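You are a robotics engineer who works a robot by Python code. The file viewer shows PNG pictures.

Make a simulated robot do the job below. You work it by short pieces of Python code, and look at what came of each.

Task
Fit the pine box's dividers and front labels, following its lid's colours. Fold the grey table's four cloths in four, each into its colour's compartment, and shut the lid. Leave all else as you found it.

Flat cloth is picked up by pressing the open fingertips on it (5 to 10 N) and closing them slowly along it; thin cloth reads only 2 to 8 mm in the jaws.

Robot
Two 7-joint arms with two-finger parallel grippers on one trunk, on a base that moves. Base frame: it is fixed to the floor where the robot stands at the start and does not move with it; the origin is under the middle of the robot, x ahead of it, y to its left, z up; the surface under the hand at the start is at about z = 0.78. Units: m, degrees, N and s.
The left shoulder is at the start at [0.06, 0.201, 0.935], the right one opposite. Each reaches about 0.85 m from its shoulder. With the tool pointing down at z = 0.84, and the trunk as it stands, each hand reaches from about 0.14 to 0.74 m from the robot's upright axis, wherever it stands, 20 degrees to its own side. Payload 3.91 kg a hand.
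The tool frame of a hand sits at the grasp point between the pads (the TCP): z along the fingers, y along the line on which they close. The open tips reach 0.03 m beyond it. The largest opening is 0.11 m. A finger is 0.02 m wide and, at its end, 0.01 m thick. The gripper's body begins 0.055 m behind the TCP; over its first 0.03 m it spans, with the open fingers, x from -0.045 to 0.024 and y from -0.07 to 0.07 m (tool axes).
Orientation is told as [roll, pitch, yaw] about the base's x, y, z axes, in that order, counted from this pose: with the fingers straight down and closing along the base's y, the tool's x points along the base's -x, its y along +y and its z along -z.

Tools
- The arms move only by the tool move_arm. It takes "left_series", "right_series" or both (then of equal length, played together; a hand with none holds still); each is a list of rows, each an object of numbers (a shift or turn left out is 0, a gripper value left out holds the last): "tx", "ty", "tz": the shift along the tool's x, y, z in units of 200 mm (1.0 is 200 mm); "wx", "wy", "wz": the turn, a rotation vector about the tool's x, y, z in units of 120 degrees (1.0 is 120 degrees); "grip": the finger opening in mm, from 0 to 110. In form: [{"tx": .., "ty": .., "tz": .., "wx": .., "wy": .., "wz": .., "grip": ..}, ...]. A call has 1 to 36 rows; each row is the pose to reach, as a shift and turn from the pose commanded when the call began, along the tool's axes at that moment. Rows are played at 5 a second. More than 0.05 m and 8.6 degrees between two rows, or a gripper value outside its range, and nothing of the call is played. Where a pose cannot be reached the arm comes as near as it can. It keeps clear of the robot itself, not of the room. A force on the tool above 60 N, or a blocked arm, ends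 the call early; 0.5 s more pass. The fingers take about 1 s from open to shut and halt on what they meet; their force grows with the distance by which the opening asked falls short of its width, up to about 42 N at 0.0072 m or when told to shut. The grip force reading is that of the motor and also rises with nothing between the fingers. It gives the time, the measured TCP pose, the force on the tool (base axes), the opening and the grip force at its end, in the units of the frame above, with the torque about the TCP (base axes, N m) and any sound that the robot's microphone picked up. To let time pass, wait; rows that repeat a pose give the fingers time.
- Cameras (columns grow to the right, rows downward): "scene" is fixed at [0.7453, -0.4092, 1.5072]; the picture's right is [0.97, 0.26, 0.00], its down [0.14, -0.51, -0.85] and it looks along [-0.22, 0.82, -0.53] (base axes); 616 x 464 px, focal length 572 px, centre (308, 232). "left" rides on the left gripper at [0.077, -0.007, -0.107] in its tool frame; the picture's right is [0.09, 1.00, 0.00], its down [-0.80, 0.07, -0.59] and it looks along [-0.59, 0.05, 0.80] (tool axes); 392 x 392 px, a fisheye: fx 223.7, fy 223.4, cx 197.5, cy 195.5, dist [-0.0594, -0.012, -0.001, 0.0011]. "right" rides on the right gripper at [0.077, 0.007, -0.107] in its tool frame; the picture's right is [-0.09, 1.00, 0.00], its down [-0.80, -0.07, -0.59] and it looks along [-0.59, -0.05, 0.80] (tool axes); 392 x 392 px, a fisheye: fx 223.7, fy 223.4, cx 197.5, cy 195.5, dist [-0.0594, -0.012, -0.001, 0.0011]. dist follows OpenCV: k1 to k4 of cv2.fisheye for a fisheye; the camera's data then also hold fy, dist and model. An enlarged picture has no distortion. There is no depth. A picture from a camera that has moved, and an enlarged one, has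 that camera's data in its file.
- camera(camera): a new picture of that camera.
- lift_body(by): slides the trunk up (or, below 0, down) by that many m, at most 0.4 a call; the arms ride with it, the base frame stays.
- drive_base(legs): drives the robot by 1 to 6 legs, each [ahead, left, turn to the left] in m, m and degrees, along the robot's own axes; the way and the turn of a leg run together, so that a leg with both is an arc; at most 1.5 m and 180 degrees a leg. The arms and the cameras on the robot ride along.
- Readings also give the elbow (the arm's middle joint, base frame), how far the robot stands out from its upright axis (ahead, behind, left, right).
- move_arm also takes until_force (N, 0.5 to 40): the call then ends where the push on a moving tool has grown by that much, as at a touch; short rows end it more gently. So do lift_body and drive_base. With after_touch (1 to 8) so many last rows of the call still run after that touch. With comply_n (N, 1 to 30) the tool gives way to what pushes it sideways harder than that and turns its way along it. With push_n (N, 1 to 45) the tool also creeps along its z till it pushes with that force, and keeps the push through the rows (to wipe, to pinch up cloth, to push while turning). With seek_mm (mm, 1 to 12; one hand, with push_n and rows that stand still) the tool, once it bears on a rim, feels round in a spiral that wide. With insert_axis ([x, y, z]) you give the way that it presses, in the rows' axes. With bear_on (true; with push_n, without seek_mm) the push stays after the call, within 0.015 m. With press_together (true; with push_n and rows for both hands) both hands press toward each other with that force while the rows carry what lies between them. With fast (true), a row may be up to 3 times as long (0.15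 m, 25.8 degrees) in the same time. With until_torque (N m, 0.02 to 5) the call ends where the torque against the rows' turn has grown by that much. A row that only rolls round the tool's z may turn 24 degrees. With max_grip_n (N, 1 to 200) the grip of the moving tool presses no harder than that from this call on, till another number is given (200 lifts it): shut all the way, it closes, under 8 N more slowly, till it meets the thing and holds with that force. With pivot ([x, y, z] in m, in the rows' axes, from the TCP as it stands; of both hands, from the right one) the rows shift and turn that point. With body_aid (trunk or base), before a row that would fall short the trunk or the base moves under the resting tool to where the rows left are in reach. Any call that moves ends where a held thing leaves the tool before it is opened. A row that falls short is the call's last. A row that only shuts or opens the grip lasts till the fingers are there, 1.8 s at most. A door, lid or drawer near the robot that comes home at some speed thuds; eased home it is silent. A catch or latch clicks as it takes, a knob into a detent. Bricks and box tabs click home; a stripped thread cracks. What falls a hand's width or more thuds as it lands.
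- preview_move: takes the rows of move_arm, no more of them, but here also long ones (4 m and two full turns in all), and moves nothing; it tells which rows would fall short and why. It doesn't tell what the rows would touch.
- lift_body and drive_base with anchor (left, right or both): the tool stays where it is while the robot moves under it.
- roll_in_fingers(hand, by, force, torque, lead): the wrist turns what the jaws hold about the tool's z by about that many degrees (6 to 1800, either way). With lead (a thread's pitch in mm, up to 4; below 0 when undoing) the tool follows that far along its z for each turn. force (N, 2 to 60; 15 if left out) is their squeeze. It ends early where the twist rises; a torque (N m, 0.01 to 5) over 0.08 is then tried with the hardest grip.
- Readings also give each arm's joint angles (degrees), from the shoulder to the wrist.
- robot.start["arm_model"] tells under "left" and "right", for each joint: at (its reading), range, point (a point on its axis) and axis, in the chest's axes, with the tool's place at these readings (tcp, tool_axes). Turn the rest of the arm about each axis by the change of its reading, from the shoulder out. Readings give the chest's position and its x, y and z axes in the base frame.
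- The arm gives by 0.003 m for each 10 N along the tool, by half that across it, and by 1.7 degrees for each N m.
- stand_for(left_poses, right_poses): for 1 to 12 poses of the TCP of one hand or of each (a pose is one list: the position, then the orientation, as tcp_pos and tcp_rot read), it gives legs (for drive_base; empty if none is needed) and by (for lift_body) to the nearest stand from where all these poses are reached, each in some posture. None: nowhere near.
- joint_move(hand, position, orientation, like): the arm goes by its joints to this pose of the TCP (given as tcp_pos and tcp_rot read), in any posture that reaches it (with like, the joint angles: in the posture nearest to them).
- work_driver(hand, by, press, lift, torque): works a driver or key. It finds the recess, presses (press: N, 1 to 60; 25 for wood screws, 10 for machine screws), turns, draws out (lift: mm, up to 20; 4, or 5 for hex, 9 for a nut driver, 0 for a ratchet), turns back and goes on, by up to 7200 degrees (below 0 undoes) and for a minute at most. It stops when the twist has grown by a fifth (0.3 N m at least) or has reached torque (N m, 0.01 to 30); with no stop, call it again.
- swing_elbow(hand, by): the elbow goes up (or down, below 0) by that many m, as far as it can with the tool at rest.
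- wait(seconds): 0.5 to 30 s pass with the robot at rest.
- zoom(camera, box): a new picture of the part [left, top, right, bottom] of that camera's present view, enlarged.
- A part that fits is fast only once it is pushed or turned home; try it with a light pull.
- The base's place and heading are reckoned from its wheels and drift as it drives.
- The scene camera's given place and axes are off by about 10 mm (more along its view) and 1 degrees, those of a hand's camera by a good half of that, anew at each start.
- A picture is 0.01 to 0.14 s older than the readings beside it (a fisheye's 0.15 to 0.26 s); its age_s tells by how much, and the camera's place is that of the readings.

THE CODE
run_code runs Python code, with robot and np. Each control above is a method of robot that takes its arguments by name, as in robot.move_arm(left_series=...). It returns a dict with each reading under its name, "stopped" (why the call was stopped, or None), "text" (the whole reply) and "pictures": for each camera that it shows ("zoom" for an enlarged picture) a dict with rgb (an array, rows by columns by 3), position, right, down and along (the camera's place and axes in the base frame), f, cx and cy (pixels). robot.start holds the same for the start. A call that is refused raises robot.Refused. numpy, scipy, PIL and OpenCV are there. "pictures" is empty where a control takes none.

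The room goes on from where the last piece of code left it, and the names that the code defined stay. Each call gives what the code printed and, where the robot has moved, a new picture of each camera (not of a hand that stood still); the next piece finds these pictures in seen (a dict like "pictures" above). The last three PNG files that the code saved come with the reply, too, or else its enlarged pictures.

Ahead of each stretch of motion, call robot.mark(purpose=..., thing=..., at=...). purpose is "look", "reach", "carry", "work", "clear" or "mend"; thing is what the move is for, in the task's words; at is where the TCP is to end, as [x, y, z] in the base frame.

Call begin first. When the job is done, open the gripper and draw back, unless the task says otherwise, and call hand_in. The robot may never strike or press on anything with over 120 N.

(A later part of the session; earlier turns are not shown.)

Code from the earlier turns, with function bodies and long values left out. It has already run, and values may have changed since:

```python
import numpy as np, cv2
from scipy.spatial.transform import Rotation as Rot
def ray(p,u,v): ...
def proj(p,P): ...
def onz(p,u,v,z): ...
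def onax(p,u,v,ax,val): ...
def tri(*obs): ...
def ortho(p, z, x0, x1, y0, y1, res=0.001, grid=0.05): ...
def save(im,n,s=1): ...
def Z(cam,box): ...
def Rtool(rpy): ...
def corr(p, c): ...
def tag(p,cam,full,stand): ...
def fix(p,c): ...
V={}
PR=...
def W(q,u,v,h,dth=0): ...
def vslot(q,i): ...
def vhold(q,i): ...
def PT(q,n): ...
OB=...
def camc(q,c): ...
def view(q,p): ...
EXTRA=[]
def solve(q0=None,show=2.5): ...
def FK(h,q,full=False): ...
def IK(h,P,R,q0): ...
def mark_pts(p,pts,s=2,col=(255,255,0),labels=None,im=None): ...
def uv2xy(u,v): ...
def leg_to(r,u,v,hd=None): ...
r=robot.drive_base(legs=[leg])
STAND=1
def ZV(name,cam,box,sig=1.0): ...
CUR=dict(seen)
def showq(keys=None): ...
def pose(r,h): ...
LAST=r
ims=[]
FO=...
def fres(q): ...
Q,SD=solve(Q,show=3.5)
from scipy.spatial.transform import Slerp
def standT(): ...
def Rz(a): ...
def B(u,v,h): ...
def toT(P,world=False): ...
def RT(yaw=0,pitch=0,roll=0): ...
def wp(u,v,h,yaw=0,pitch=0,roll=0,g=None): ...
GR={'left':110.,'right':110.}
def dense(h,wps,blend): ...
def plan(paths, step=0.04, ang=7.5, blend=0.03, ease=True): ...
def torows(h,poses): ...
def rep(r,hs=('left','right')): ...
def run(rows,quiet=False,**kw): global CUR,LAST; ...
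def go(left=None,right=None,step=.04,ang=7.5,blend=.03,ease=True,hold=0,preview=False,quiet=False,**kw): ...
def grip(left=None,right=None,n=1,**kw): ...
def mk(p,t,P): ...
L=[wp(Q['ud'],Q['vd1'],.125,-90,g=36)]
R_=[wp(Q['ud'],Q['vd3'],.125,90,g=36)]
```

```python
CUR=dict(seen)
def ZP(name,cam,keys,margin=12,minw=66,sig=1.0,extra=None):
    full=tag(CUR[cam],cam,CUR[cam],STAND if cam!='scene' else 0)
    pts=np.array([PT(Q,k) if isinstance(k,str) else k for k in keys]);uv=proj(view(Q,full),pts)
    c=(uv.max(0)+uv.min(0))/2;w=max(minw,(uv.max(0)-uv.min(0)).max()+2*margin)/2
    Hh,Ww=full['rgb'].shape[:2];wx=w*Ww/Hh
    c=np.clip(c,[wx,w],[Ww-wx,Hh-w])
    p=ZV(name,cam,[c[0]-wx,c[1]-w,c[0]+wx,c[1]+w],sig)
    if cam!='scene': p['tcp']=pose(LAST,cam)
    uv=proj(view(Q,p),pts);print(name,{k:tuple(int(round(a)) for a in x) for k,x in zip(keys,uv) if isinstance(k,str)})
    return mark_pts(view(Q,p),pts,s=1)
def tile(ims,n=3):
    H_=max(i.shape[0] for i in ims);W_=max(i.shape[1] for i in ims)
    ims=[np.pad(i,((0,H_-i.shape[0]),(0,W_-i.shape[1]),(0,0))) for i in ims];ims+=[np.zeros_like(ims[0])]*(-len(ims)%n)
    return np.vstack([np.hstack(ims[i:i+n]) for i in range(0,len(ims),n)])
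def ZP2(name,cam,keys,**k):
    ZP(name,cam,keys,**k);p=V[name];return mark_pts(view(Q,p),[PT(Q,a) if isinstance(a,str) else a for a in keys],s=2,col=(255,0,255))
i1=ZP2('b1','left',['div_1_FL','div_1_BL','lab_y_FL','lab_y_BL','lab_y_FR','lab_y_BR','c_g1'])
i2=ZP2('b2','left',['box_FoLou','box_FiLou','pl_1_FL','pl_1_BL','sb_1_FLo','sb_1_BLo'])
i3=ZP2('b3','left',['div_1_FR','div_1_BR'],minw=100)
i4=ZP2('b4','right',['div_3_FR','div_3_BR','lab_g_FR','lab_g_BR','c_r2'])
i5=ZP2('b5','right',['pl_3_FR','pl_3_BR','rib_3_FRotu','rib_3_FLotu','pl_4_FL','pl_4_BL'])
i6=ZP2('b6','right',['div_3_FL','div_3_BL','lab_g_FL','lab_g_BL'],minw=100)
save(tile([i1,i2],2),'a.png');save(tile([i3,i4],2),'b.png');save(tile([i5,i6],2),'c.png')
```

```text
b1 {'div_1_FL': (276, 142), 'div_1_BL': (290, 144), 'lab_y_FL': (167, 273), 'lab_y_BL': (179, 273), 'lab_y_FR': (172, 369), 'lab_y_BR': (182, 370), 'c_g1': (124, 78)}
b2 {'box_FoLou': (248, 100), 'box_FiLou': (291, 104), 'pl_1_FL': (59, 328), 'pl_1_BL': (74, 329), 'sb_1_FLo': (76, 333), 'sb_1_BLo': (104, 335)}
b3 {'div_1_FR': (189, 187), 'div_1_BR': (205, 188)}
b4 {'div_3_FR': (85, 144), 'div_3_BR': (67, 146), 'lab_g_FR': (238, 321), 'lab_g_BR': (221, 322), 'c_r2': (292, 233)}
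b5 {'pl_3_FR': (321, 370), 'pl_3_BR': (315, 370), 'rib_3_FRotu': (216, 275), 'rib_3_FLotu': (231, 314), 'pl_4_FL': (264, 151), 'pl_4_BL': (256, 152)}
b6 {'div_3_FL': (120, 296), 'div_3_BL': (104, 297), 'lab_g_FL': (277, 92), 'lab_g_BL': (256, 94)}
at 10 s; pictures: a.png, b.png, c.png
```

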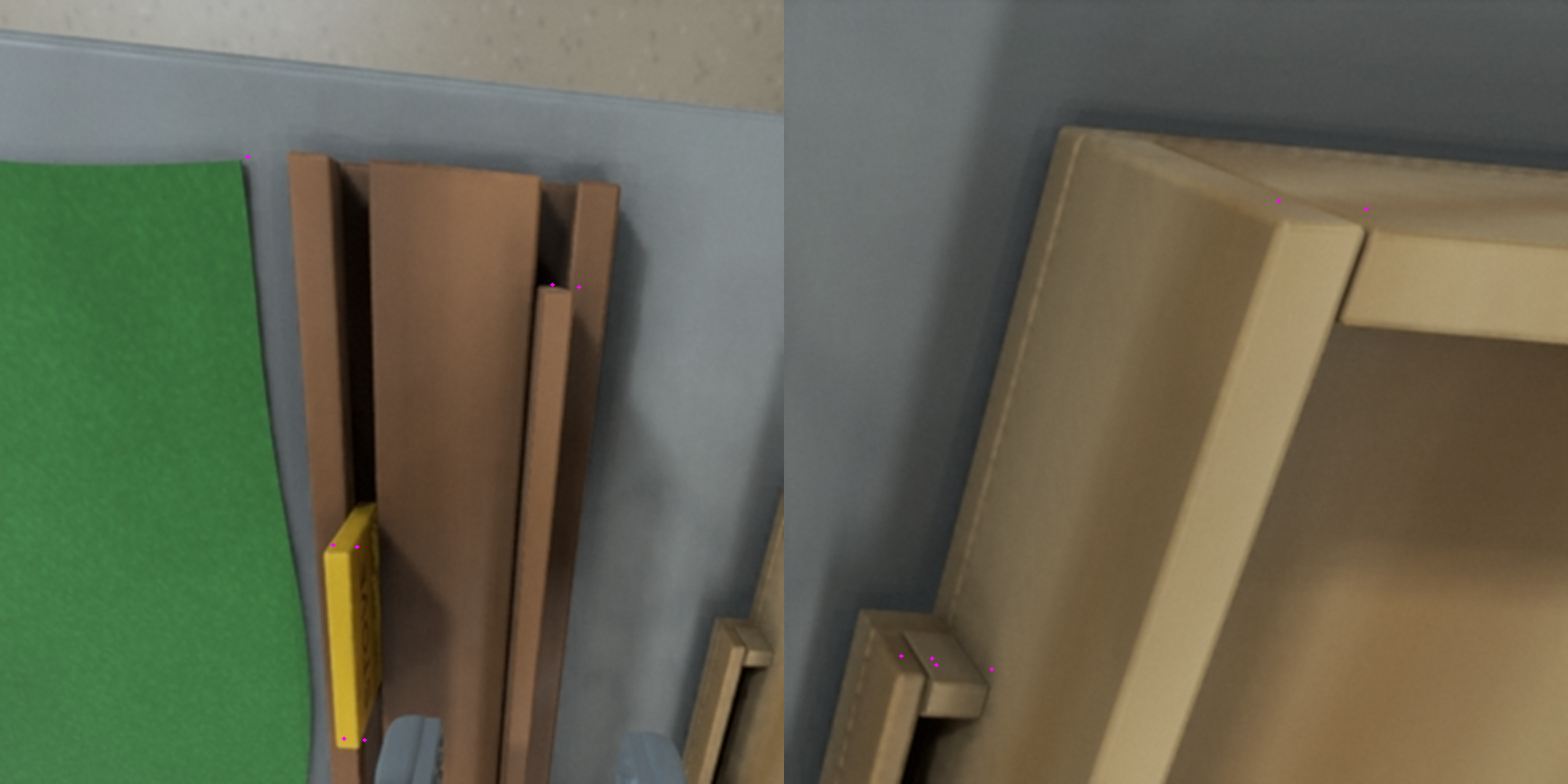

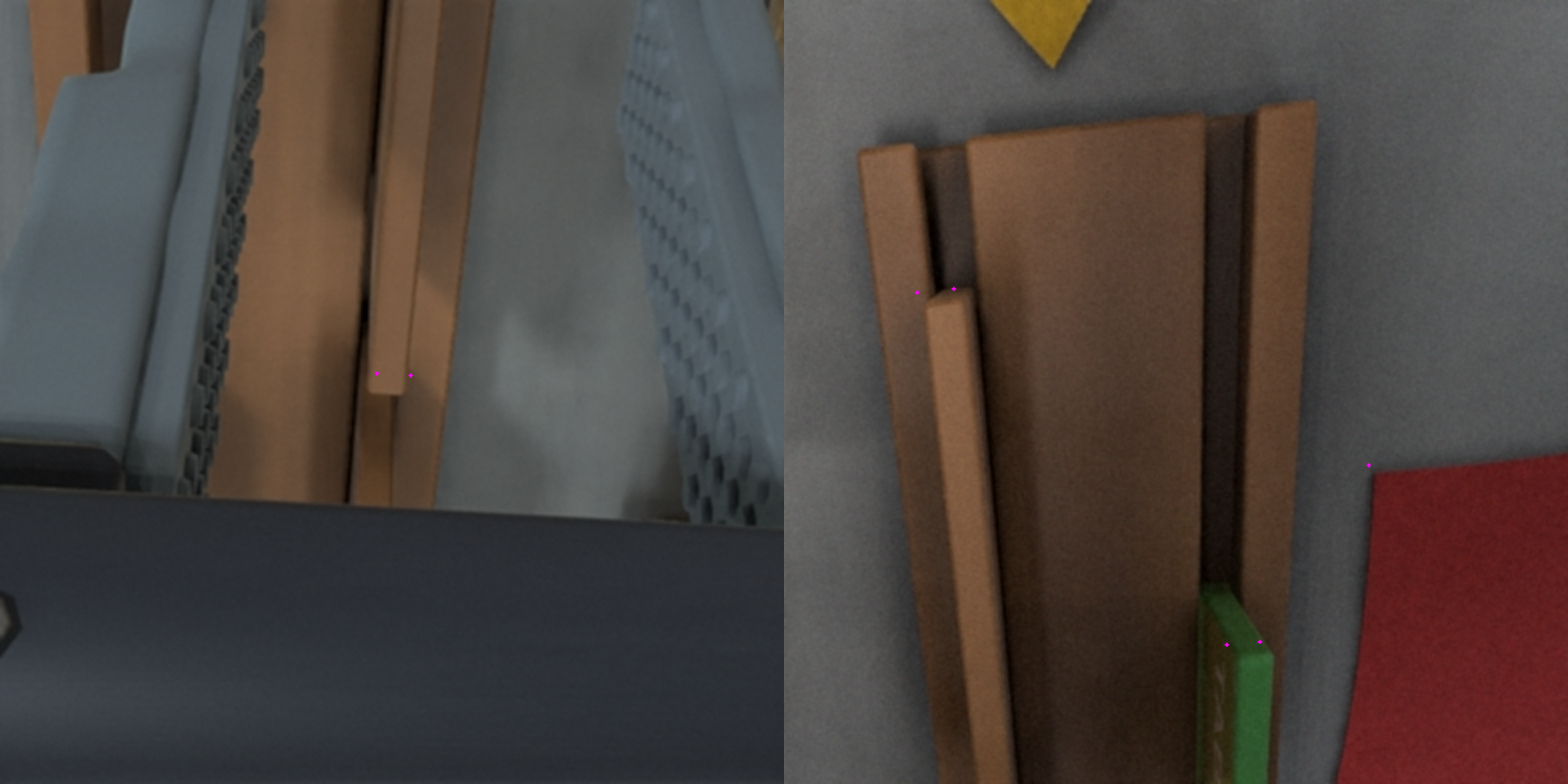

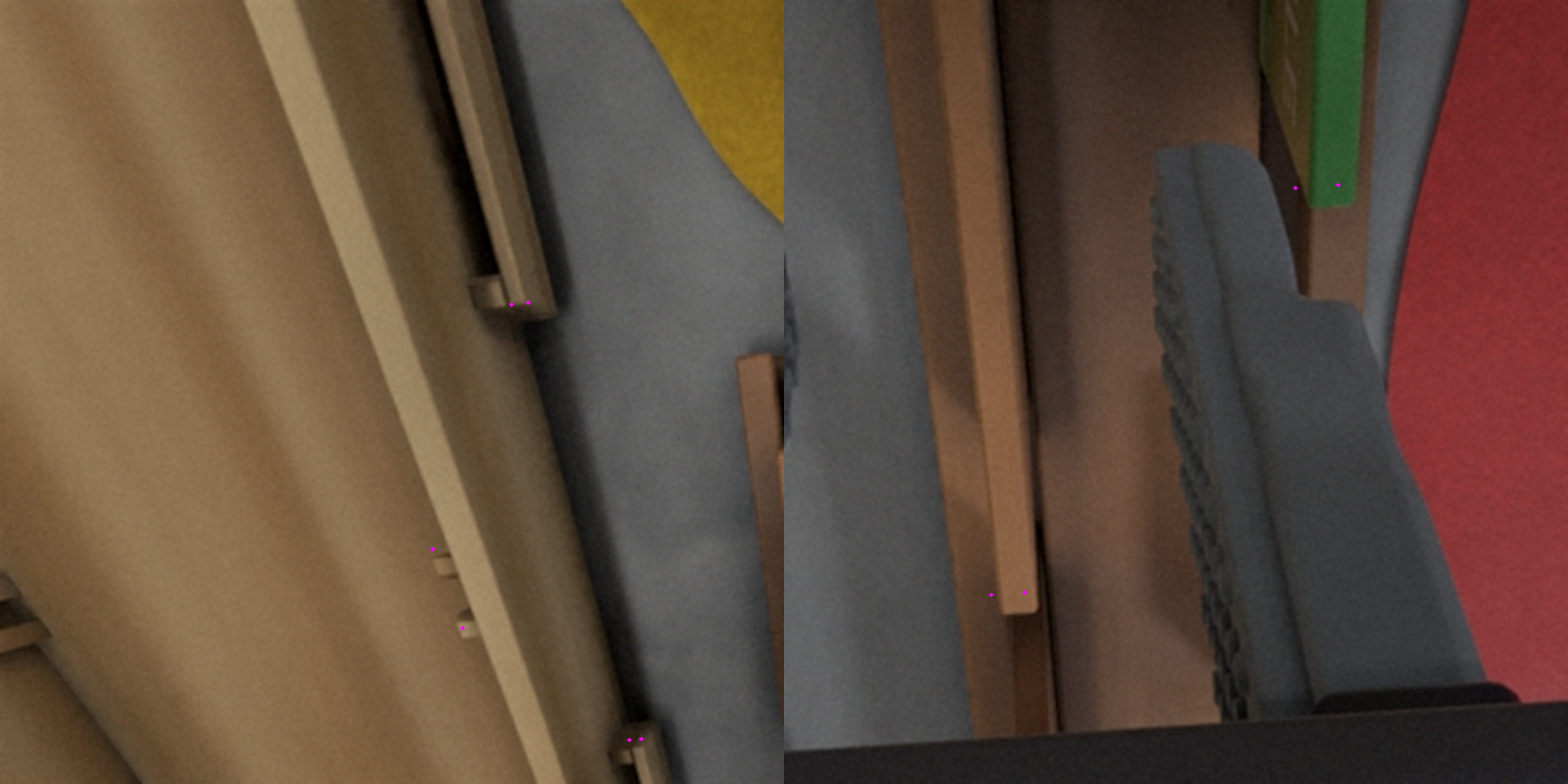

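```python
def picks(name,d,off=0,s=2): OB[name]={k:((u-off)/s,v/s) for k,(u,v) in d.items()}
picks('b1',dict(div_1_FL=(539,289),div_1_BL=(570,292),lab_y_FL=(324,551),lab_y_BL=(351,553),lab_y_FR=(337,746),lab_y_BR=(359,748),c_g1=(242,161)))
picks('b2',dict(box_FoLou=(1279,221),box_FiLou=(1366,229),pl_1_FL=(895,670),pl_1_BL=(927,673),sb_1_FLo=(931,680),sb_1_BLo=(988,684),sb_1_FLi=(921,714),sb_1_BLi=(978,718),box_FiLiu=(1341,324)),784)
picks('b3',dict(div_1_FR=(369,393),div_1_BR=(403,395)))
picks('b4',dict(div_3_FR=(966,301),div_3_BR=(927,305),lab_g_FR=(1274,654),lab_g_BR=(1238,657),c_r2=(1374,474)),784)
picks('b5',dict(rib_3_FRotu=(434,561),rib_3_FLotu=(463,639),pl_4_FL=(529,317),pl_3_FR=(647,745)))
picks('b6',dict(div_3_FL=(1038,612),div_3_BL=(1002,614),lab_g_FL=(1354,205),lab_g_BL=(1310,208)),784)
# per-posture nuisance
def post(names,key):
    for n in names: V[n]['post']=key
    for i in range(6): PR['P%s_%d'%(key,i)]=(0,.0005 if i<3 else .0015)
post(['zl1','zl2','zbl2'],'l0');post(['zr1','zbl','zye'],'r0');post(['a1','a2','a3'],'l1');post(['a4','a5','a6'],'r1');post(['b1','b2','b3'],'l2');post(['b4','b5','b6'],'r2')
def view(q,p):
    c=camc(q,p['cam'])
    if 'post' in p and 'P%s_0'%p['post'] in q: c=c+np.array([q['P%s_%d'%(p['post'],i)] for i in range(6)])
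    r=fix(p,c);s=p['stand']
    if 'b%dx'%s in q:
        R=Rot.from_rotvec([q.get('b%da'%s,0),q.get('b%db'%s,0),q['b%dt'%s]]).as_matrix()
        r['position']=R@r['position']+np.array([q['b%dx'%s],q['b%dy'%s],0])
        for k in('right','down','along'): r[k]=R@r[k]
    return r
Q,SD=solve(Q,show=3.5)
def showq(keys=None): print(' '.join('%s=%.4f(%.1f)'%(k,Q[k],SD[k]*1e3) for k in Q if (keys is None and k[0]!='P') or (keys and any(k.startswith(a) for a in keys))))
showq();print([round(vslot(Q,i),4) for i in(1,2,3)],[round(vhold(Q,i),4) for i in(1,2,3,4)])
```

```text
rms 0.9656498717427284
('zye', 'pl_4_FL', array([-1.7, -3.9]))
('a2', 'lab_r_FL', array([-3.6, -0.3]))
('b2', 'box_FiLiu', array([-4.8,  0.5]))
th=0.2798(1.5) zt=0.7773(1.0) uF=0.7411(0.5) t=0.0078(0.1) D=0.1798(0.4) vL=0.3808(1.1) pitch=0.1655(0.3) H=0.0661(0.5) fl=0.0113(0.6) hp=0.0039(0.1) hg=0.0071(0.1) hw=0.0617(0.2) hz=0.0288(0.4) hz2=0.0309(0.4) hs=0.0044(0.2) hb=0.0050(10.0) rd=0.0062(0.2) rw=0.0037(0.2) rg=0.0095(0.3) rz=0.0630(0.4) thr=0.0006(0.9) ul=0.6302(0.7) lt=0.0054(0.1) lw=0.0492(0.2) lz=0.0528(0.3) ud=0.6738(0.7) dt=0.0050(0.1) dw=0.1611(0.3) dz=0.0579(0.4) vy=0.3232(1.1) vb=0.1938(1.0) vr=0.0642(1.0) vg=-0.0650(1.1) vd1=0.3183(1.1) vd2=0.1289(1.0) vd3=-0.0600(1.1) uly=-0.0001(0.5) ulb=-0.0001(0.5) ulr=0.0001(0.5) ulg=0.0001(0.5) ud1=-0.0002(0.6) ud2=0.0000(0.6) ud3=0.0002(0.6) scene0=0.0069(1.9) scene1=0.0033(1.7) scene2=-0.0175(2.1) scene3=-0.0037(1.1) scene4=-0.0053(1.9) scene5=0.0090(1.5) left0=-0.0027(0.4) left1=-0.0025(0.5) left2=-0.0042(1.1) left3=0.0045(1.9) left4=-0.0030(1.9) left5=0.0079(1.5) right0=-0.0000(0.4) right1=-0.0036(0.5) right2=-0.0055(1.1) right3=0.0108(1.8) right4=0.0135(2.2) right5=0.0041(1.6) g1u=0.6032(0.6) g1v=0.4162(1.1) g2u=0.5990(0.5) g2v=0.1676(1.1) r1u=0.6034(0.6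) r1v=0.1424(1.1) r2u=0.5989(0.6) r2v=-0.1058(1.1) g3u=0.3534(1.5) g3v=0.4207(2.5) g4u=0.3502(1.4) g4v=0.1754(1.9) r3u=0.3534(1.3) r3v=0.1488(1.8) r4u=0.3473(1.1) r4v=-0.0992(1.6) so=-0.0008(0.2) b0x=0.0009(1.0) b0y=0.0002(1.4) b0t=0.0030(1.8) fw=0.0093(0.1) fy=-0.0003(0.3) ft=0.0295(0.7)
[np.float64(0.2111), np.float64(0.046), np.float64(-0.1191)] [np.float64(0.2936), np.float64(0.1285), np.float64(-0.0366), np.float64(-0.2016)]
at 10 s; pictures: none, as the robot has not moved
```

```python
L=[wp(Q['ud']+Q['ud1'],Q['vd1'],.066,-90,g=24)];R_=[wp(Q['ud']+Q['ud3'],Q['vd3'],.066,90,g=24)]
mk('reach','dividers',L[0][0]);go(L,R_,step=.03)
r=grip(0,0,max_grip_n=25)
```

```text
left t=11.6 uvh [0.6732 0.3175 0.0665] rpy [  0.3  -0.2 -90. ] F [ 3.1  1.4 -0.8] gap 0.0238 gf 0.0 q [14, 48, 3, 95, -36, 38, -73]
right t=11.6 uvh [ 0.6738 -0.0605  0.0652] rpy [-0.2  0.1 89.8] F [-0.3  0.4  0.8] gap 0.0241 gf 0.2 q [-7, 57, 4, 93, -38, 40, -49]
  > left joints allow a turn about the tool's z of: [120.0, -320.0]
  > right joints allow a turn about the tool's z of: [290.0, -140.0]
left t=13.5 uvh [0.6735 0.3183 0.0669] rpy [  0.1  -0.3 -89.9] F [ 2.9  1.1 -0.7] gap 0.0046 gf 25.9 q [14, 48, 3, 94, -36, 39, -73]
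right t=13.5 uvh [ 0.6744 -0.0599  0.0658] rpy [ 0.1  0.3 89.9] F [-0.1  0.3  1.2] gap 0.0046 gf 25.9 q [-7, 57, 4, 93, -38, 40, -49]
  > left joints allow a turn about the tool's z of: [120.0, -320.0]
  > right joints allow a turn about the tool's z of: [290.0, -140.0]
at 14 s; pictures: scene, right, left
```

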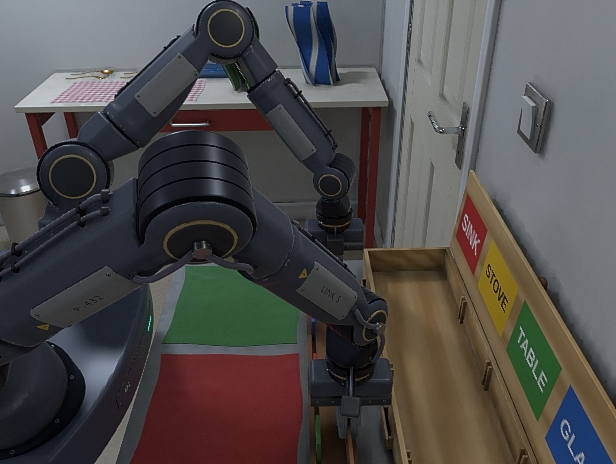

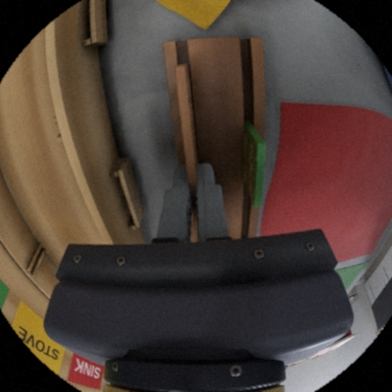

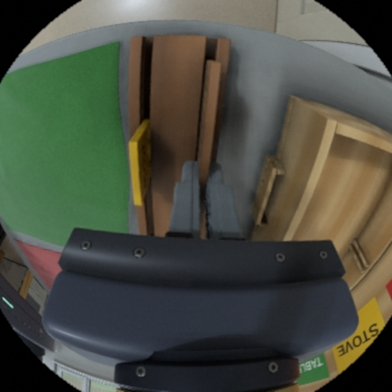

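```python
uc=Q['uF']+Q['D']/2
L=[wp(.6735,Q['vd1'],.125,-90),wp(.70,.30,.147,-75),wp(uc,vslot(Q,1),.145,0),wp(uc,vslot(Q,1),.133,0)]
R_=[wp(.674,Q['vd3'],.125,90),wp(.70,-.07,.147,75),wp(uc,vslot(Q,3),.145,0),wp(uc,vslot(Q,3),.133,0)]
go(L,R_,preview=True,blend=.02)
mk('carry','dividers',L[-1][0]);r=go(L,R_,blend=.02)
```

```text
16 rows: every row is in reach
left t=17.2 uvh [0.8313 0.2099 0.1321] rpy [0.  0.  0.1] F [ 0.1 -0.1  0. ] gap 0.0046 gf 25.9 q [-8, 66, -10, 50, -12, 66, 8]
right t=17.2 uvh [ 0.8312 -0.12    0.1324] rpy [ 0.1 -0.2  0.1] F [-0.2  0.2 -0.3] gap 0.0046 gf 25.2 q [-8, 67, -9, 50, -13, 66, 9]
  > left joints allow a turn about the tool's z of: [190.0, -180.0]
  > right joints allow a turn about the tool's z of: [180.0, -190.0]
at 17 s; pictures: scene, right, left
```

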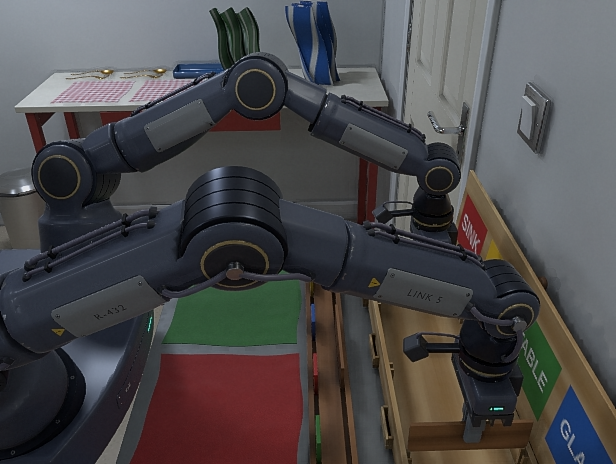

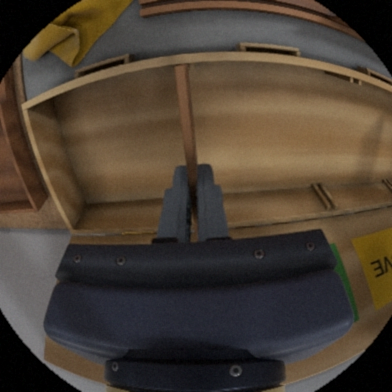

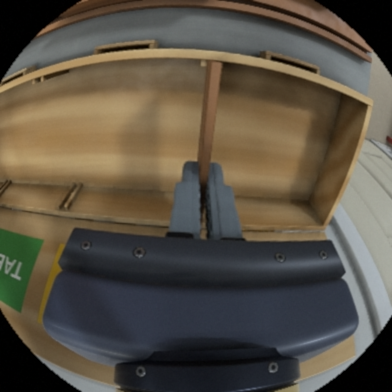

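```python
CUR=dict(seen)
def divpts(h):
    P,R=pose(LAST,h)
    return [P+R@[x*Q['dw']/2,y*.0025,z] for x in(1,-1) for y in(1,-1) for z in(.008,.060)]
dl=divpts('left');dr=divpts('right')
i1=ZP2('c1','left',['rib_1_FRotu','rib_1_FLotu','rib_1_FRitu','rib_1_FLitu','pl_1_BR','pl_2_BL']+dl[:4],margin=6)
i2=ZP2('c2','right',['rib_3_FRotu','rib_3_FLotu','rib_3_FRitu','rib_3_FLitu','pl_3_BR','pl_4_BL']+dr[:4],margin=6)
i3=ZP2('c3','scene',['rib_3_BRotu','rib_3_BLotu','rib_3_BRitu','rib_3_BLitu']+dr[4:],minw=77)
i4=ZP2('c4','scene',['rib_3_FRotu','rib_3_FLotu','rib_3_FRitu','rib_3_FLitu']+dr[:4],minw=77)
save(tile([i1,i2],2),'a.png');save(i3,'b.png');save(i4,'c.png')
```

```text
c1 {'rib_1_FRotu': (165, 272), 'rib_1_FLotu': (204, 275), 'rib_1_FRitu': (173, 272), 'rib_1_FLitu': (195, 275), 'pl_1_BR': (292, 228), 'pl_2_BL': (75, 206)}
c2 {'rib_3_FRotu': (189, 284), 'rib_3_FLotu': (227, 280), 'rib_3_FRitu': (197, 283), 'rib_3_FLitu': (219, 281), 'pl_3_BR': (314, 214), 'pl_4_BL': (99, 237)}
c3 {'rib_3_BRotu': (286, 425), 'rib_3_BLotu': (261, 361), 'rib_3_BRitu': (281, 411), 'rib_3_BLitu': (267, 375)}
c4 {'rib_3_FRotu': (319, 441), 'rib_3_FLotu': (307, 376), 'rib_3_FRitu': (317, 426), 'rib_3_FLitu': (309, 390)}
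at 17 s; pictures: a.png, b.png, c.png
```

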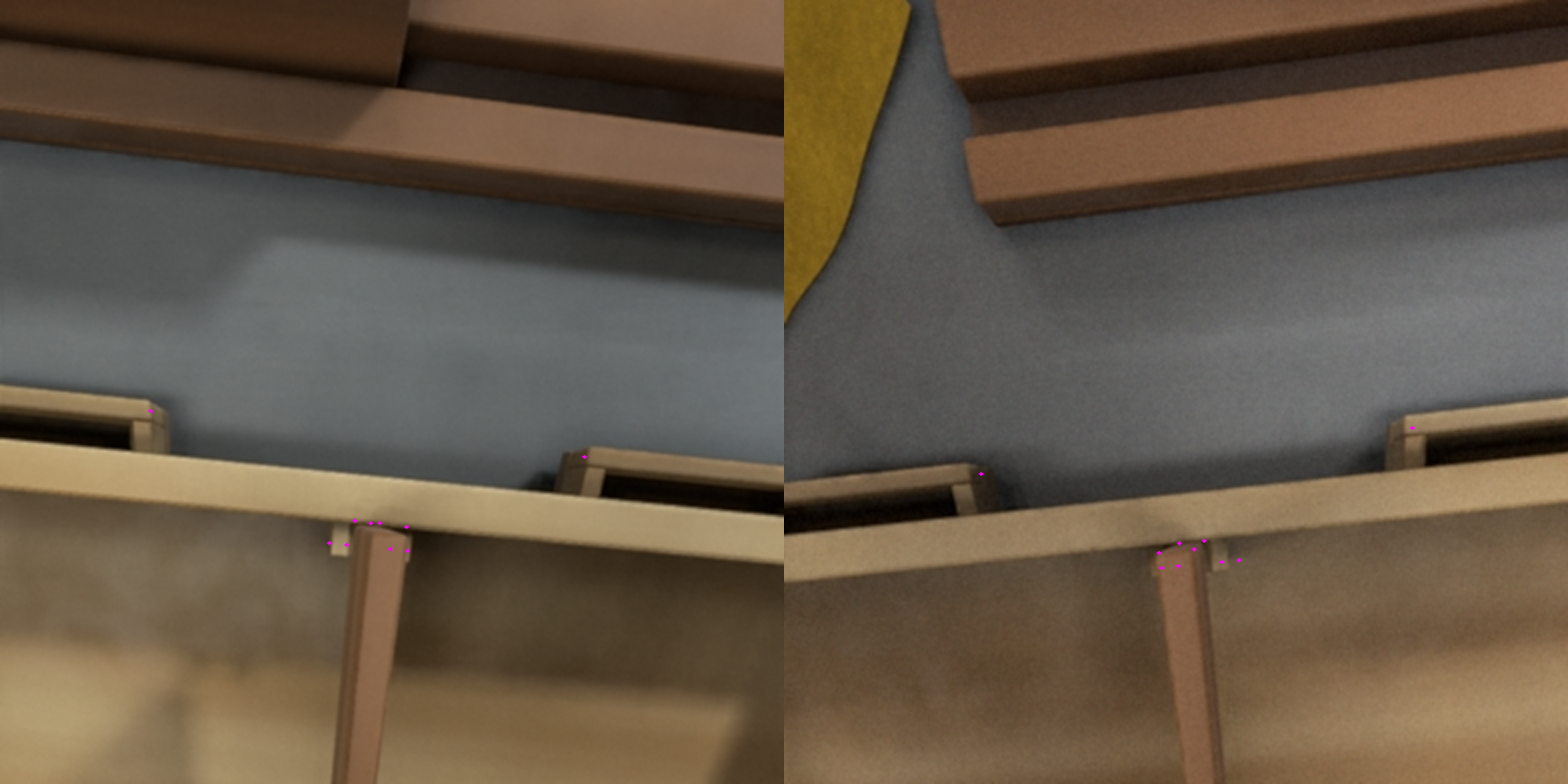

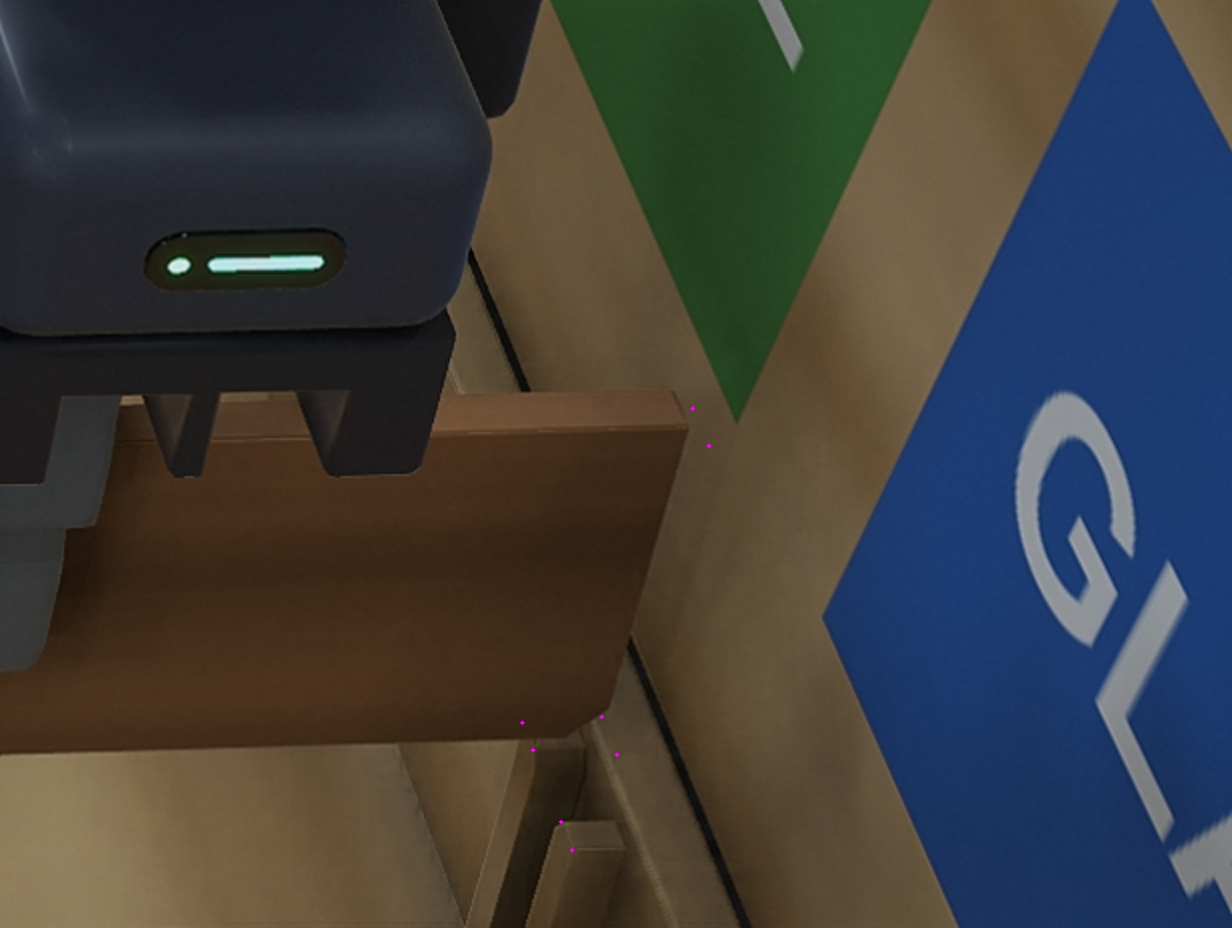

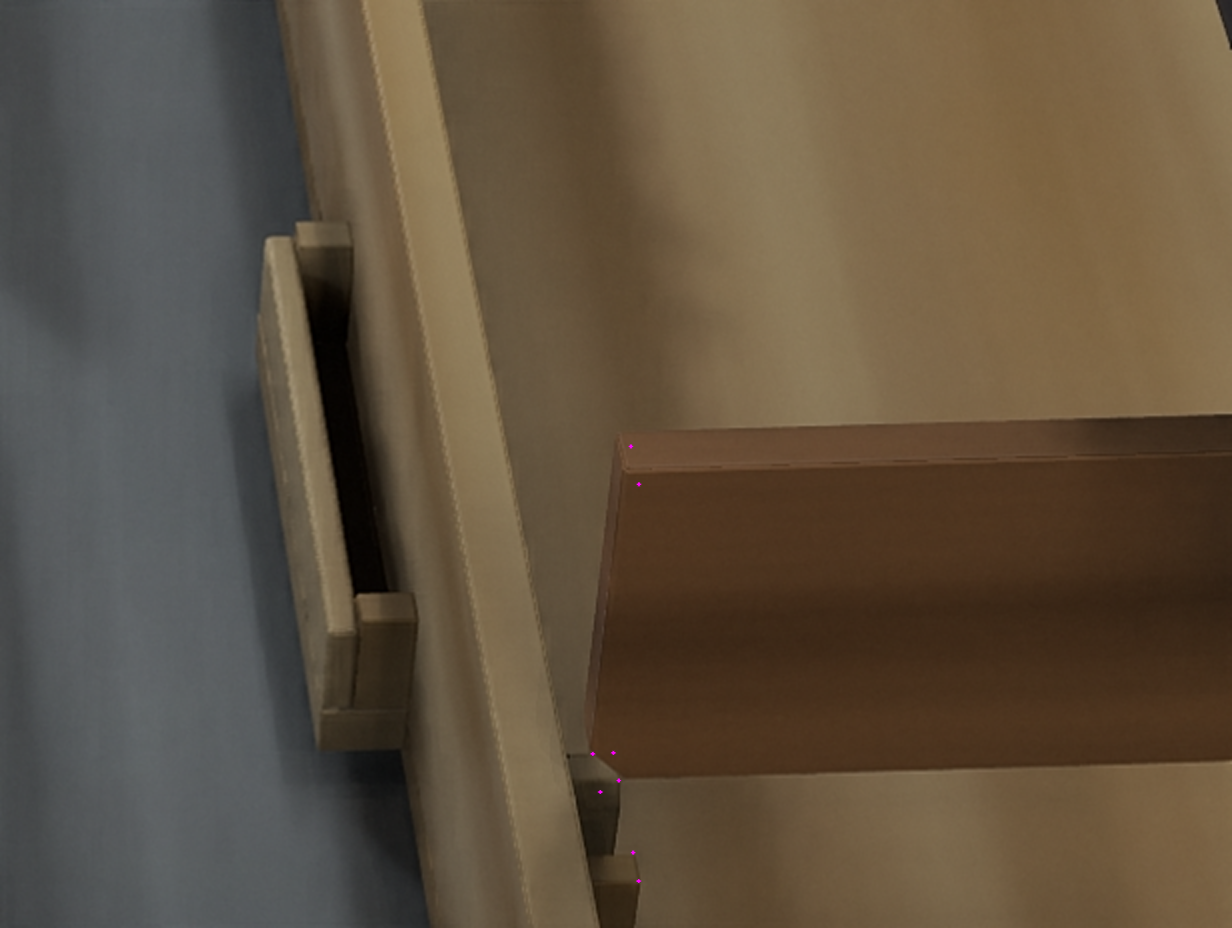

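```python
picks('c1',dict(rib_1_FRotu=(331,555),rib_1_FRitu=(349,556),rib_1_FLotu=(409,562),pl_1_BR=(588,465),pl_2_BL=(149,420),pl_1_FR=(590,447),pl_2_FL=(150,401)))
picks('c2',dict(rib_3_FLotu=(1228,569),rib_3_FLitu=(1211,571),rib_3_FRotu=(1154,576),pl_3_BR=(1406,435),pl_3_FR=(1404,417),pl_4_BL=(971,482),pl_4_FL=(970,464)),784)
picks('c3',dict(rib_3_BRitu=(560,822),rib_3_BRotu=(572,851),rib_3_BRowu=(625,848),rib_3_BLitu=(533,751)))
picks('c4',dict(rib_3_FRitu=(634,855),rib_3_FRotu=(639,883),pl_3_FL=(265,238),pl_3_BL=(291,237),pl_3_FR=(329,637),pl_3_BR=(357,636),sb_3_FLo=(296,223),sb_3_BLo=(349,222),sb_3_FRi=(355,595),sb_3_BRi=(412,593),sb_3_BRo=(418,623)))
post(['c1'],'l3');post(['c2'],'r3')
Q,SD=solve(Q,show=3.5);showq(['th','zt','uF','D','vL','pitch','u','v','P'+'l3','Pr3']);print([round(vslot(Q,i),4) for i in(1,2,3)],[round(vhold(Q,i),4) for i in(1,2,3,4)])
def rel(h,du=0,dv=0,dh=0,g=None,R=None,frm=None):
    P,R0=pose(LAST,h) if frm is None else frm[:2]
    return (P+standT()[0].T@Rz(Q['th'])@[du,dv,dh],R0 if R is None else R,g)
L=[rel('left',.0007,.001,-.001),rel('left',.0007,.001,-.066)];R_=[rel('right',.001,-.0003,-.001),rel('right',.001,-.0003,-.066)]
mk('carry','dividers',L[-1][0]);r=go(L,R_,step=.008,blend=0,ease=False,until_force=5)
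```

```text
rms 0.9412370969778405
('zye', 'pl_4_FL', array([-1.9, -3.7]))
('a2', 'lab_r_FL', array([-3.7, -0.4]))
('b2', 'box_FiLiu', array([-4.8,  0.6]))
th=0.2796(1.2) zt=0.7778(1.0) uF=0.7416(0.4) D=0.1803(0.3) vL=0.3815(1.0) pitch=0.1660(0.2) thr=0.0003(0.9) ul=0.6302(0.7) ud=0.6740(0.7) vy=0.3237(1.0) vb=0.1939(0.9) vr=0.0640(0.9) vg=-0.0656(0.9) vd1=0.3187(1.0) vd2=0.1289(0.9) vd3=-0.0606(0.9) uly=-0.0001(0.5) ulb=-0.0001(0.5) ulr=0.0001(0.5) ulg=0.0001(0.5) ud1=-0.0003(0.6) ud2=0.0000(0.6) ud3=0.0002(0.6) Pl3_0=-0.0003(0.4) Pl3_1=-0.0007(0.5) Pl3_2=0.0001(0.4) Pl3_3=0.0005(1.4) Pl3_4=-0.0005(1.4) Pl3_5=-0.0001(1.4) Pr3_0=0.0006(0.5) Pr3_1=-0.0002(0.4) Pr3_2=0.0000(0.4) Pr3_3=0.0004(1.4) Pr3_4=0.0007(1.4) Pr3_5=0.0006(1.4)
[np.float64(0.2112), np.float64(0.0455), np.float64(-0.1201)] [np.float64(0.294), np.float64(0.1284), np.float64(-0.0373), np.float64(-0.2029)]
STOPPED: stopped in row 9 (left hand): the force on the tool changed by as much as was asked; the commanded pose now lies on the row's line, as far along as the tool got
left t=20.5 uvh [0.832  0.211  0.0713] rpy [-0.  -0.1  0.1] F [-0.1  0.4  0.1] gap 0.0046 gf 25.7 q [-5, 72, -10, 48, -12, 60, 8]
right t=20.5 uvh [ 0.8322 -0.1205  0.071 ] rpy [ 0.1 -0.2  0.2] F [-0.2 -0.3 -0.2] gap 0.0046 gf 25.6 q [-6, 73, -9, 48, -13, 60, 9]
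  > left joints allow a turn about the tool's z of: [190.0, -180.0]
  > right joints allow a turn about the tool's z of: [180.0, -190.0]
  > stopped in row 9 (left hand): the force on the tool changed by as much as was asked; the commanded pose now lies on the row's line, as far along as the tool got
at 20 s; pictures: scene, right, left
```

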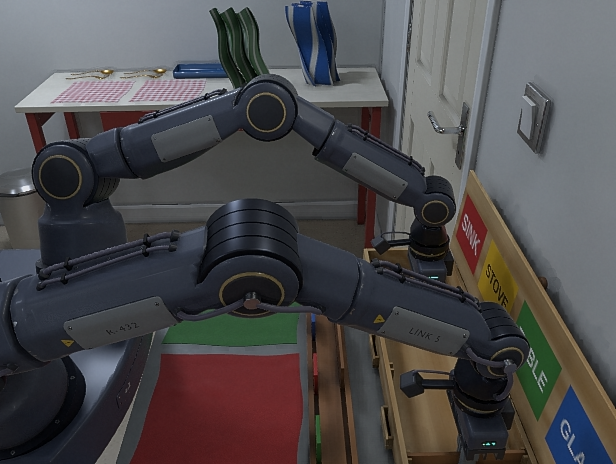

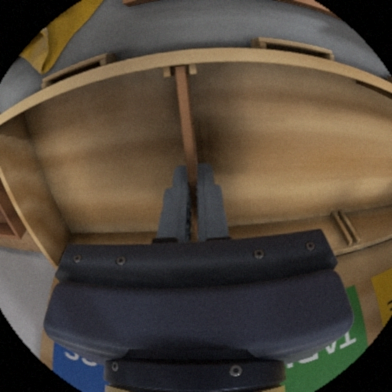

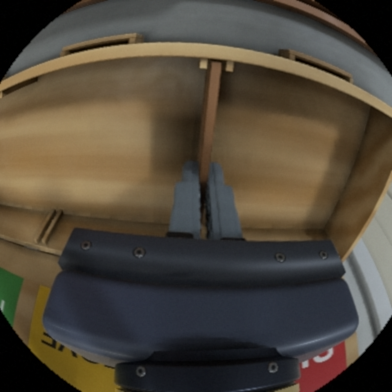

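```python
mk('clear','dividers',rel('left',dh=.05)[0]);grip(22,22,quiet=True)
L=[rel('left',dh=.05,g=24),wp(.80,.195,.135,-15,g=28),wp(Q['ud'],Q['vd2'],.125,-90,g=28),wp(Q['ud']+.0005,Q['vd2'],.066,-90,g=24)]
R_=[rel('right',dh=.05,g=24),wp(.80,-.13,.14,0,g=35),wp(.66,-.17,.15,0,g=68),wp(.63,-.17,.15,0,g=68)]
go(L,R_,preview=True,blend=.02)
mk('reach','middle divider',L[-1][0]);r=go(L,R_,blend=.02)
r=grip(left=0,max_grip_n=25)
```

```text
17 rows: every row is in reach
left t=25.4 uvh [0.6738 0.1288 0.0658] rpy [  0.1   0.1 -90.2] F [ 3.   1.5 -0.8] gap 0.0245 gf 0.0 q [-9, 58, 3, 92, -36, 40, -49]
right t=25.4 uvh [ 0.6293 -0.1696  0.1494] rpy [ 0.4 -0.2 -0.2] F [-0.1  0.1  0.1] gap 0.0675 gf 0.0 q [-11, 36, -14, 107, -18, 39, 14]
  > left joints allow a turn about the tool's z of: [140.0, -290.0]
  > right joints allow a turn about the tool's z of: [220.0, -220.0]
left t=26.8 uvh [0.6735 0.1293 0.0662] rpy [ -0.1   0.1 -90.2] F [ 3.   1.4 -1. ] gap 0.0046 gf 26.9 q [-9, 58, 3, 92, -36, 40, -49]
  > left joints allow a turn about the tool's z of: [140.0, -290.0]
at 27 s; pictures: scene, right, left
```

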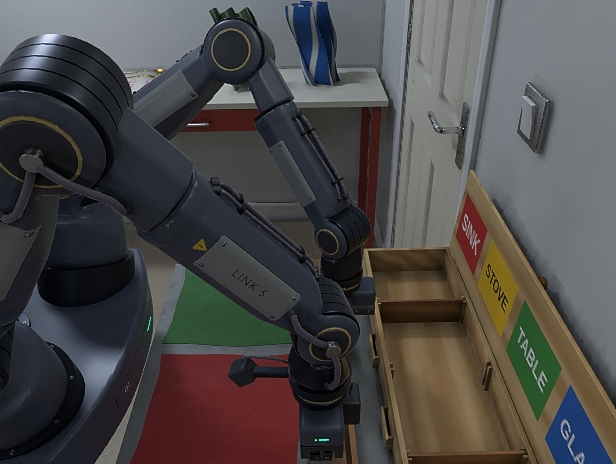

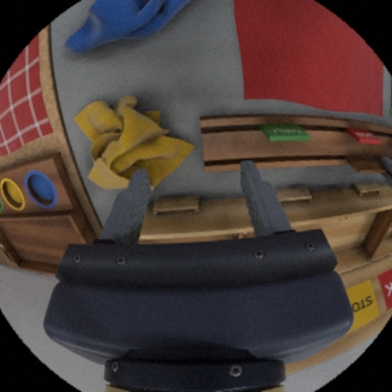

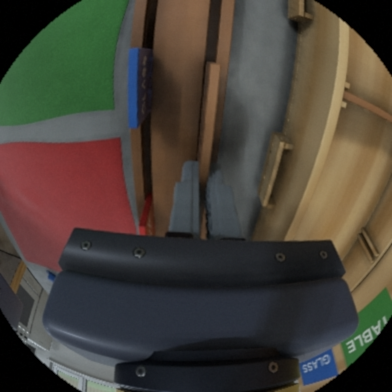

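```python
CUR=dict(seen)
ZV('y1','right',[66,82,200,216]);ZV('u1','right',[55,0,200,80]);ZV('h4','right',[140,170,215,245])
L=[wp(.6735,Q['vd2'],.125,-90),wp(.70,.115,.147,-75),wp(.832,vslot(Q,2),.143,0),wp(.832,vslot(Q,2),.133,0)]
go(L,preview=True,blend=.02)
mk('carry','middle divider',L[-1][0]);r=go(L,blend=.02)
CUR['left']=robot.camera(camera='left')['pictures']['left']
dl=divpts('left')
i1=ZP2('d1','left',['rib_2_FRotu','rib_2_FLotu','rib_2_FRitu','rib_2_FLitu','pl_2_BR','pl_3_BL']+dl[:4],margin=6)
save(tile([i1,cv2.resize(V['y1']['rgb'],None,fx=2,fy=2,interpolation=cv2.INTER_CUBIC)],2),'a.png')
```

```text
16 rows: every row is in reach
left t=30.4 uvh [0.8325 0.0449 0.1328] rpy [ 0.1 -0.2 -0. ] F [ 0.1  0.3 -0.3] gap 0.0046 gf 27.2 q [-20, 79, -9, 33, -11, 74, 22]
  > left joints allow a turn about the tool's z of: [200.0, -160.0]
d1 {'rib_2_FRotu': (166, 270), 'rib_2_FLotu': (205, 274), 'rib_2_FRitu': (174, 271), 'rib_2_FLitu': (196, 273), 'pl_2_BR': (294, 226), 'pl_3_BL': (76, 203)}
at 30 s; pictures: scene, left, a.png
```

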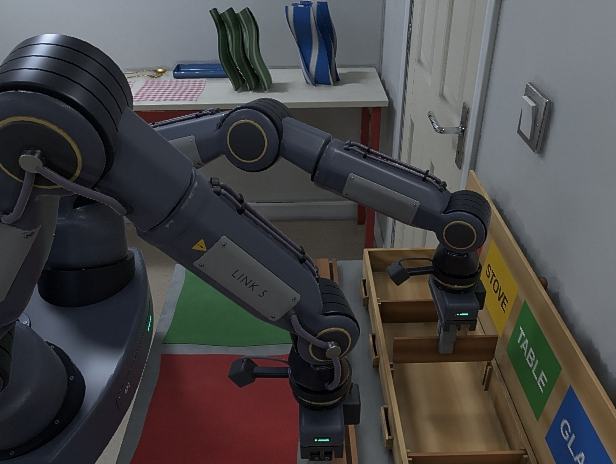

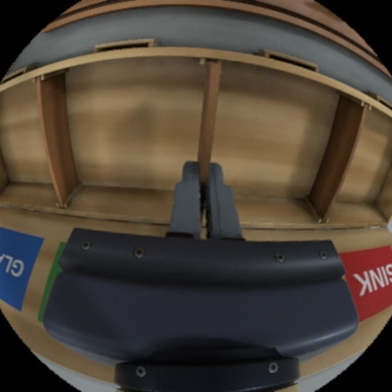

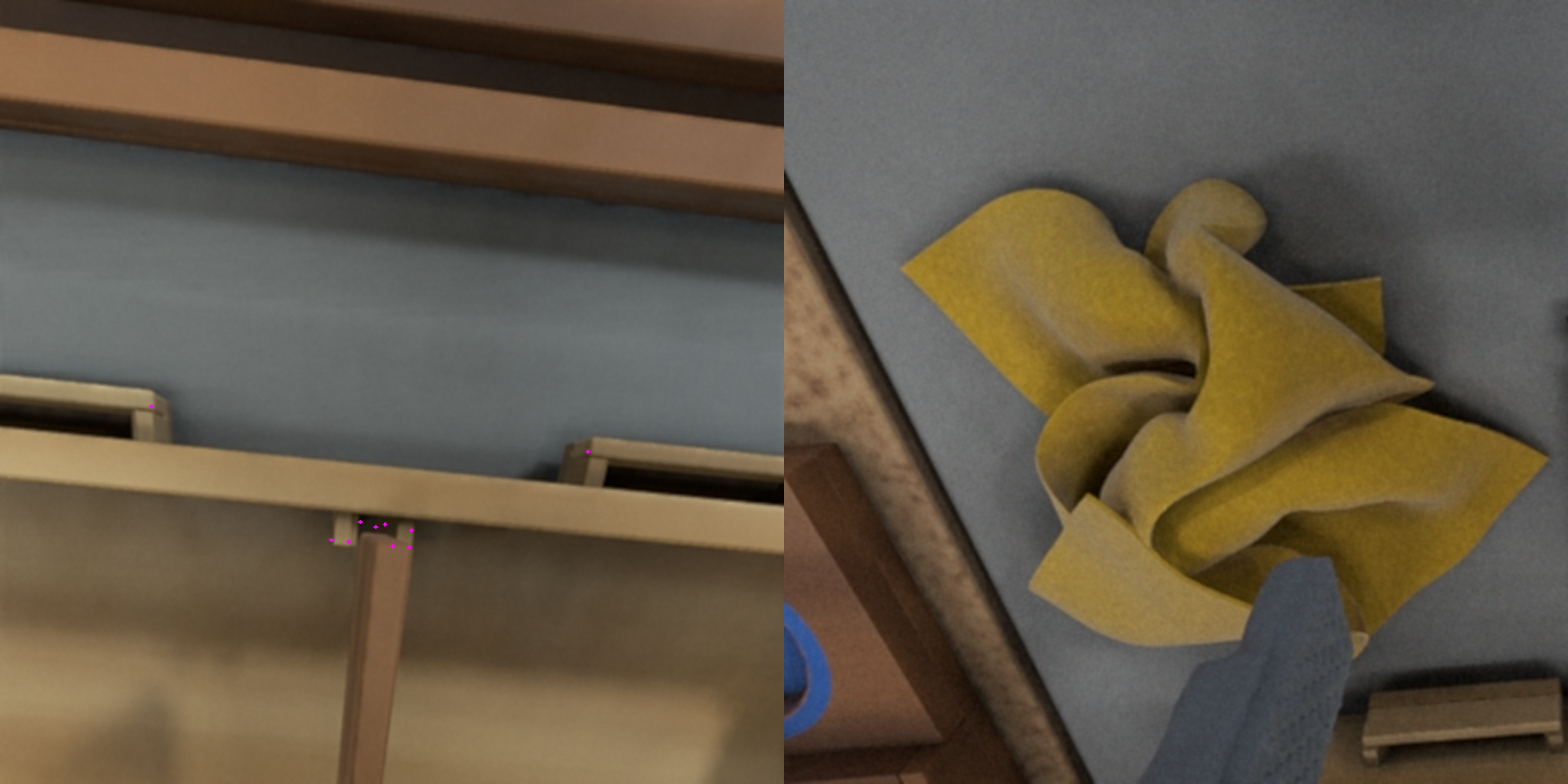

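```python
picks('d1',dict(rib_2_FRotu=(334,545),rib_2_FRitu=(352,546),pl_2_BR=(591,455),pl_3_BL=(151,408),pl_2_FR=(593,438),pl_3_FL=(152,390)));post(['d1'],'l4')
L=[rel('left',-.002,.0007,-.002),rel('left',-.002,.0007,-.066)]
mk('carry','middle divider',L[-1][0]);r=go(L,step=.008,blend=0,ease=False,until_force=5)
hz=toT(pose(r,'left')[0])[2]
if hz<.073:
    mk('clear','middle divider',rel('left',dh=.05)[0]);grip(left=22,quiet=True)
    L=[rel('left',dh=.048,g=24),wp(.80,.05,.13,0,g=35),wp(Q['ul']-.0075,Q['vr'],.125,0,g=66),wp(Q['ul']-.0075,Q['vr'],.100,0,g=66)]
    mk('reach','red SINK label',L[-1][0]);r=go(L,blend=.02)
    i1=ZP2('e1','left',['lab_r_FL','lab_r_FR','lab_r_BL','lab_r_BR'],minw=100)
    save(i1,'a.png')
```

```text
STOPPED: stopped in row 9 (left hand): the force on the tool changed by as much as was asked; the commanded pose now lies on the row's line, as far along as the tool got
left t=33.9 uvh [0.8302 0.0457 0.0712] rpy [ 0.1 -0.1 -0. ] F [ 0.  -0.3  0.8] gap 0.0046 gf 26.6 q [-18, 84, -9, 34, -11, 68, 22]
  > left joints allow a turn about the tool's z of: [200.0, -160.0]
  > stopped in row 9 (left hand): the force on the tool changed by as much as was asked; the commanded pose now lies on the row's line, as far along as the tool got
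left t=37.7 uvh [0.6217 0.0638 0.1001] rpy [-0.  -0.1 -0. ] F [-0.2 -0.3  0.4] gap 0.0686 gf 0.0 q [-32, 55, -13, 99, -13, 36, 36]
  > left joints allow a turn about the tool's z of: [240.0, -190.0]
Traceback (most recent call last):
  File "code27", line 10, in <module>
    i1=ZP2('e1','left',['lab_r_FL','lab_r_FR','lab_r_BL','lab_r_BR'],minw=100)
  File "code19", line 18, in ZP2
    ZP(name,cam,keys,**k);p=V[name];return mark_pts(view(Q,p),[PT(Q,a) if isinstance(a,str) else a for a in keys],s=2,col=(255,0,255))
    ~~^^^^^^^^^^^^^^^^^^^
  File "code19", line 4, in ZP
    full=tag(CUR[cam],cam,CUR[cam],STAND if cam!='scene' else 0)
             ~~~^^^^^
KeyError: 'left'
at 38 s; pictures: scene, left
```

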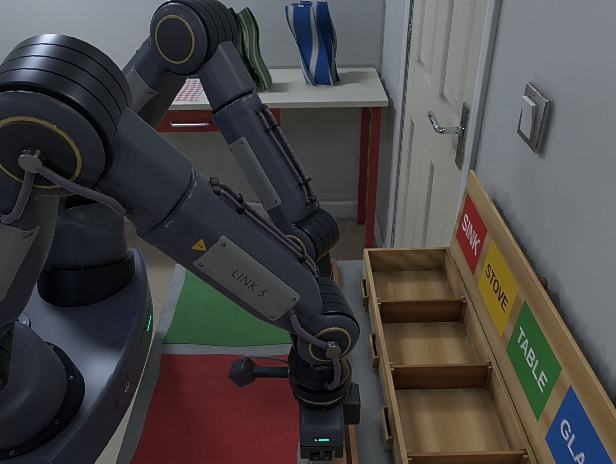

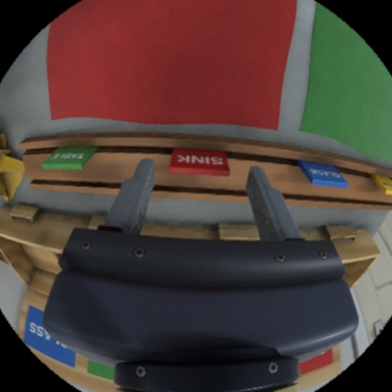

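```python
class _Cur(dict):
    def __missing__(s,k): s[k]=robot.camera(camera=k)['pictures'][k];return s[k]
def run(rows,quiet=False,**kw):
    global LAST,CUR
    r=robot.move_arm(**{h+'_series':x for h,x in rows.items()},**kw);LAST=r;CUR=_Cur()
    for h,x in rows.items():
        gs=[a['grip'] for a in x if 'grip' in a]
        if gs: GR[h]=gs[-1]
    if not quiet or r.get('stopped'): rep(r,list(rows))
    return r
def ZV(name,cam,box,sig=1.0):
    p=tag(Z(cam,box),cam,CUR[cam],STAND if cam!='scene' else 0);p['sig']=sig;V[name]=p
    if cam!='scene': p['tcp']=pose(LAST,cam)
    return p
def rep(r,hs=('left','right')):
    if r.get('stopped'): print('STOPPED:',r['stopped'])
    for h in hs:
        P,R=pose(r,h);e=Rot.from_matrix(Rz(-Q['th'])@standT()[0]@R@np.diag([-1.,1,-1])).as_euler('xyz',degrees=True)
        print(h,'t=%.1f'%r['time_s'],'uvh',toT(P).round(4),'rpy',e.round(1),'F',(np.array(r[h+'_force'])@Rz(Q['th'])).round(1),'gap',r[h+'_finger_gap'],'gf',r[h+'_gripper_force'],'q',np.round(r[h+'_joint angles']).astype(int).tolist())
    std=('time_s','left_','right_','trunk travel','robot x','stands out','chest','left joints allow','right joints allow')
    for l in r['text'].split('\n'):
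        if not l.startswith(std) and l.strip() and l!=r.get('stopped'): print('  >',l)
CUR=_Cur()
i1=ZP2('e1','left',['lab_r_FL','lab_r_FR','lab_r_BL','lab_r_BR'],minw=110)
i2=mark_pts(view(Q,V['h4']),[PT(Q,k) for k in('pl_4_FL','pl_4_FR','pl_4_BL','pl_4_BR','sb_4_BLo','sb_4_BRo','sb_4_BLi','sb_4_BRi')],col=(255,0,255))
save(tile([i1,i2],2),'a.png')
```

```text
e1 {'lab_r_FL': (296, 201), 'lab_r_FR': (93, 188), 'lab_r_BL': (292, 220), 'lab_r_BR': (93, 207)}
at 38 s; pictures: a.png
```

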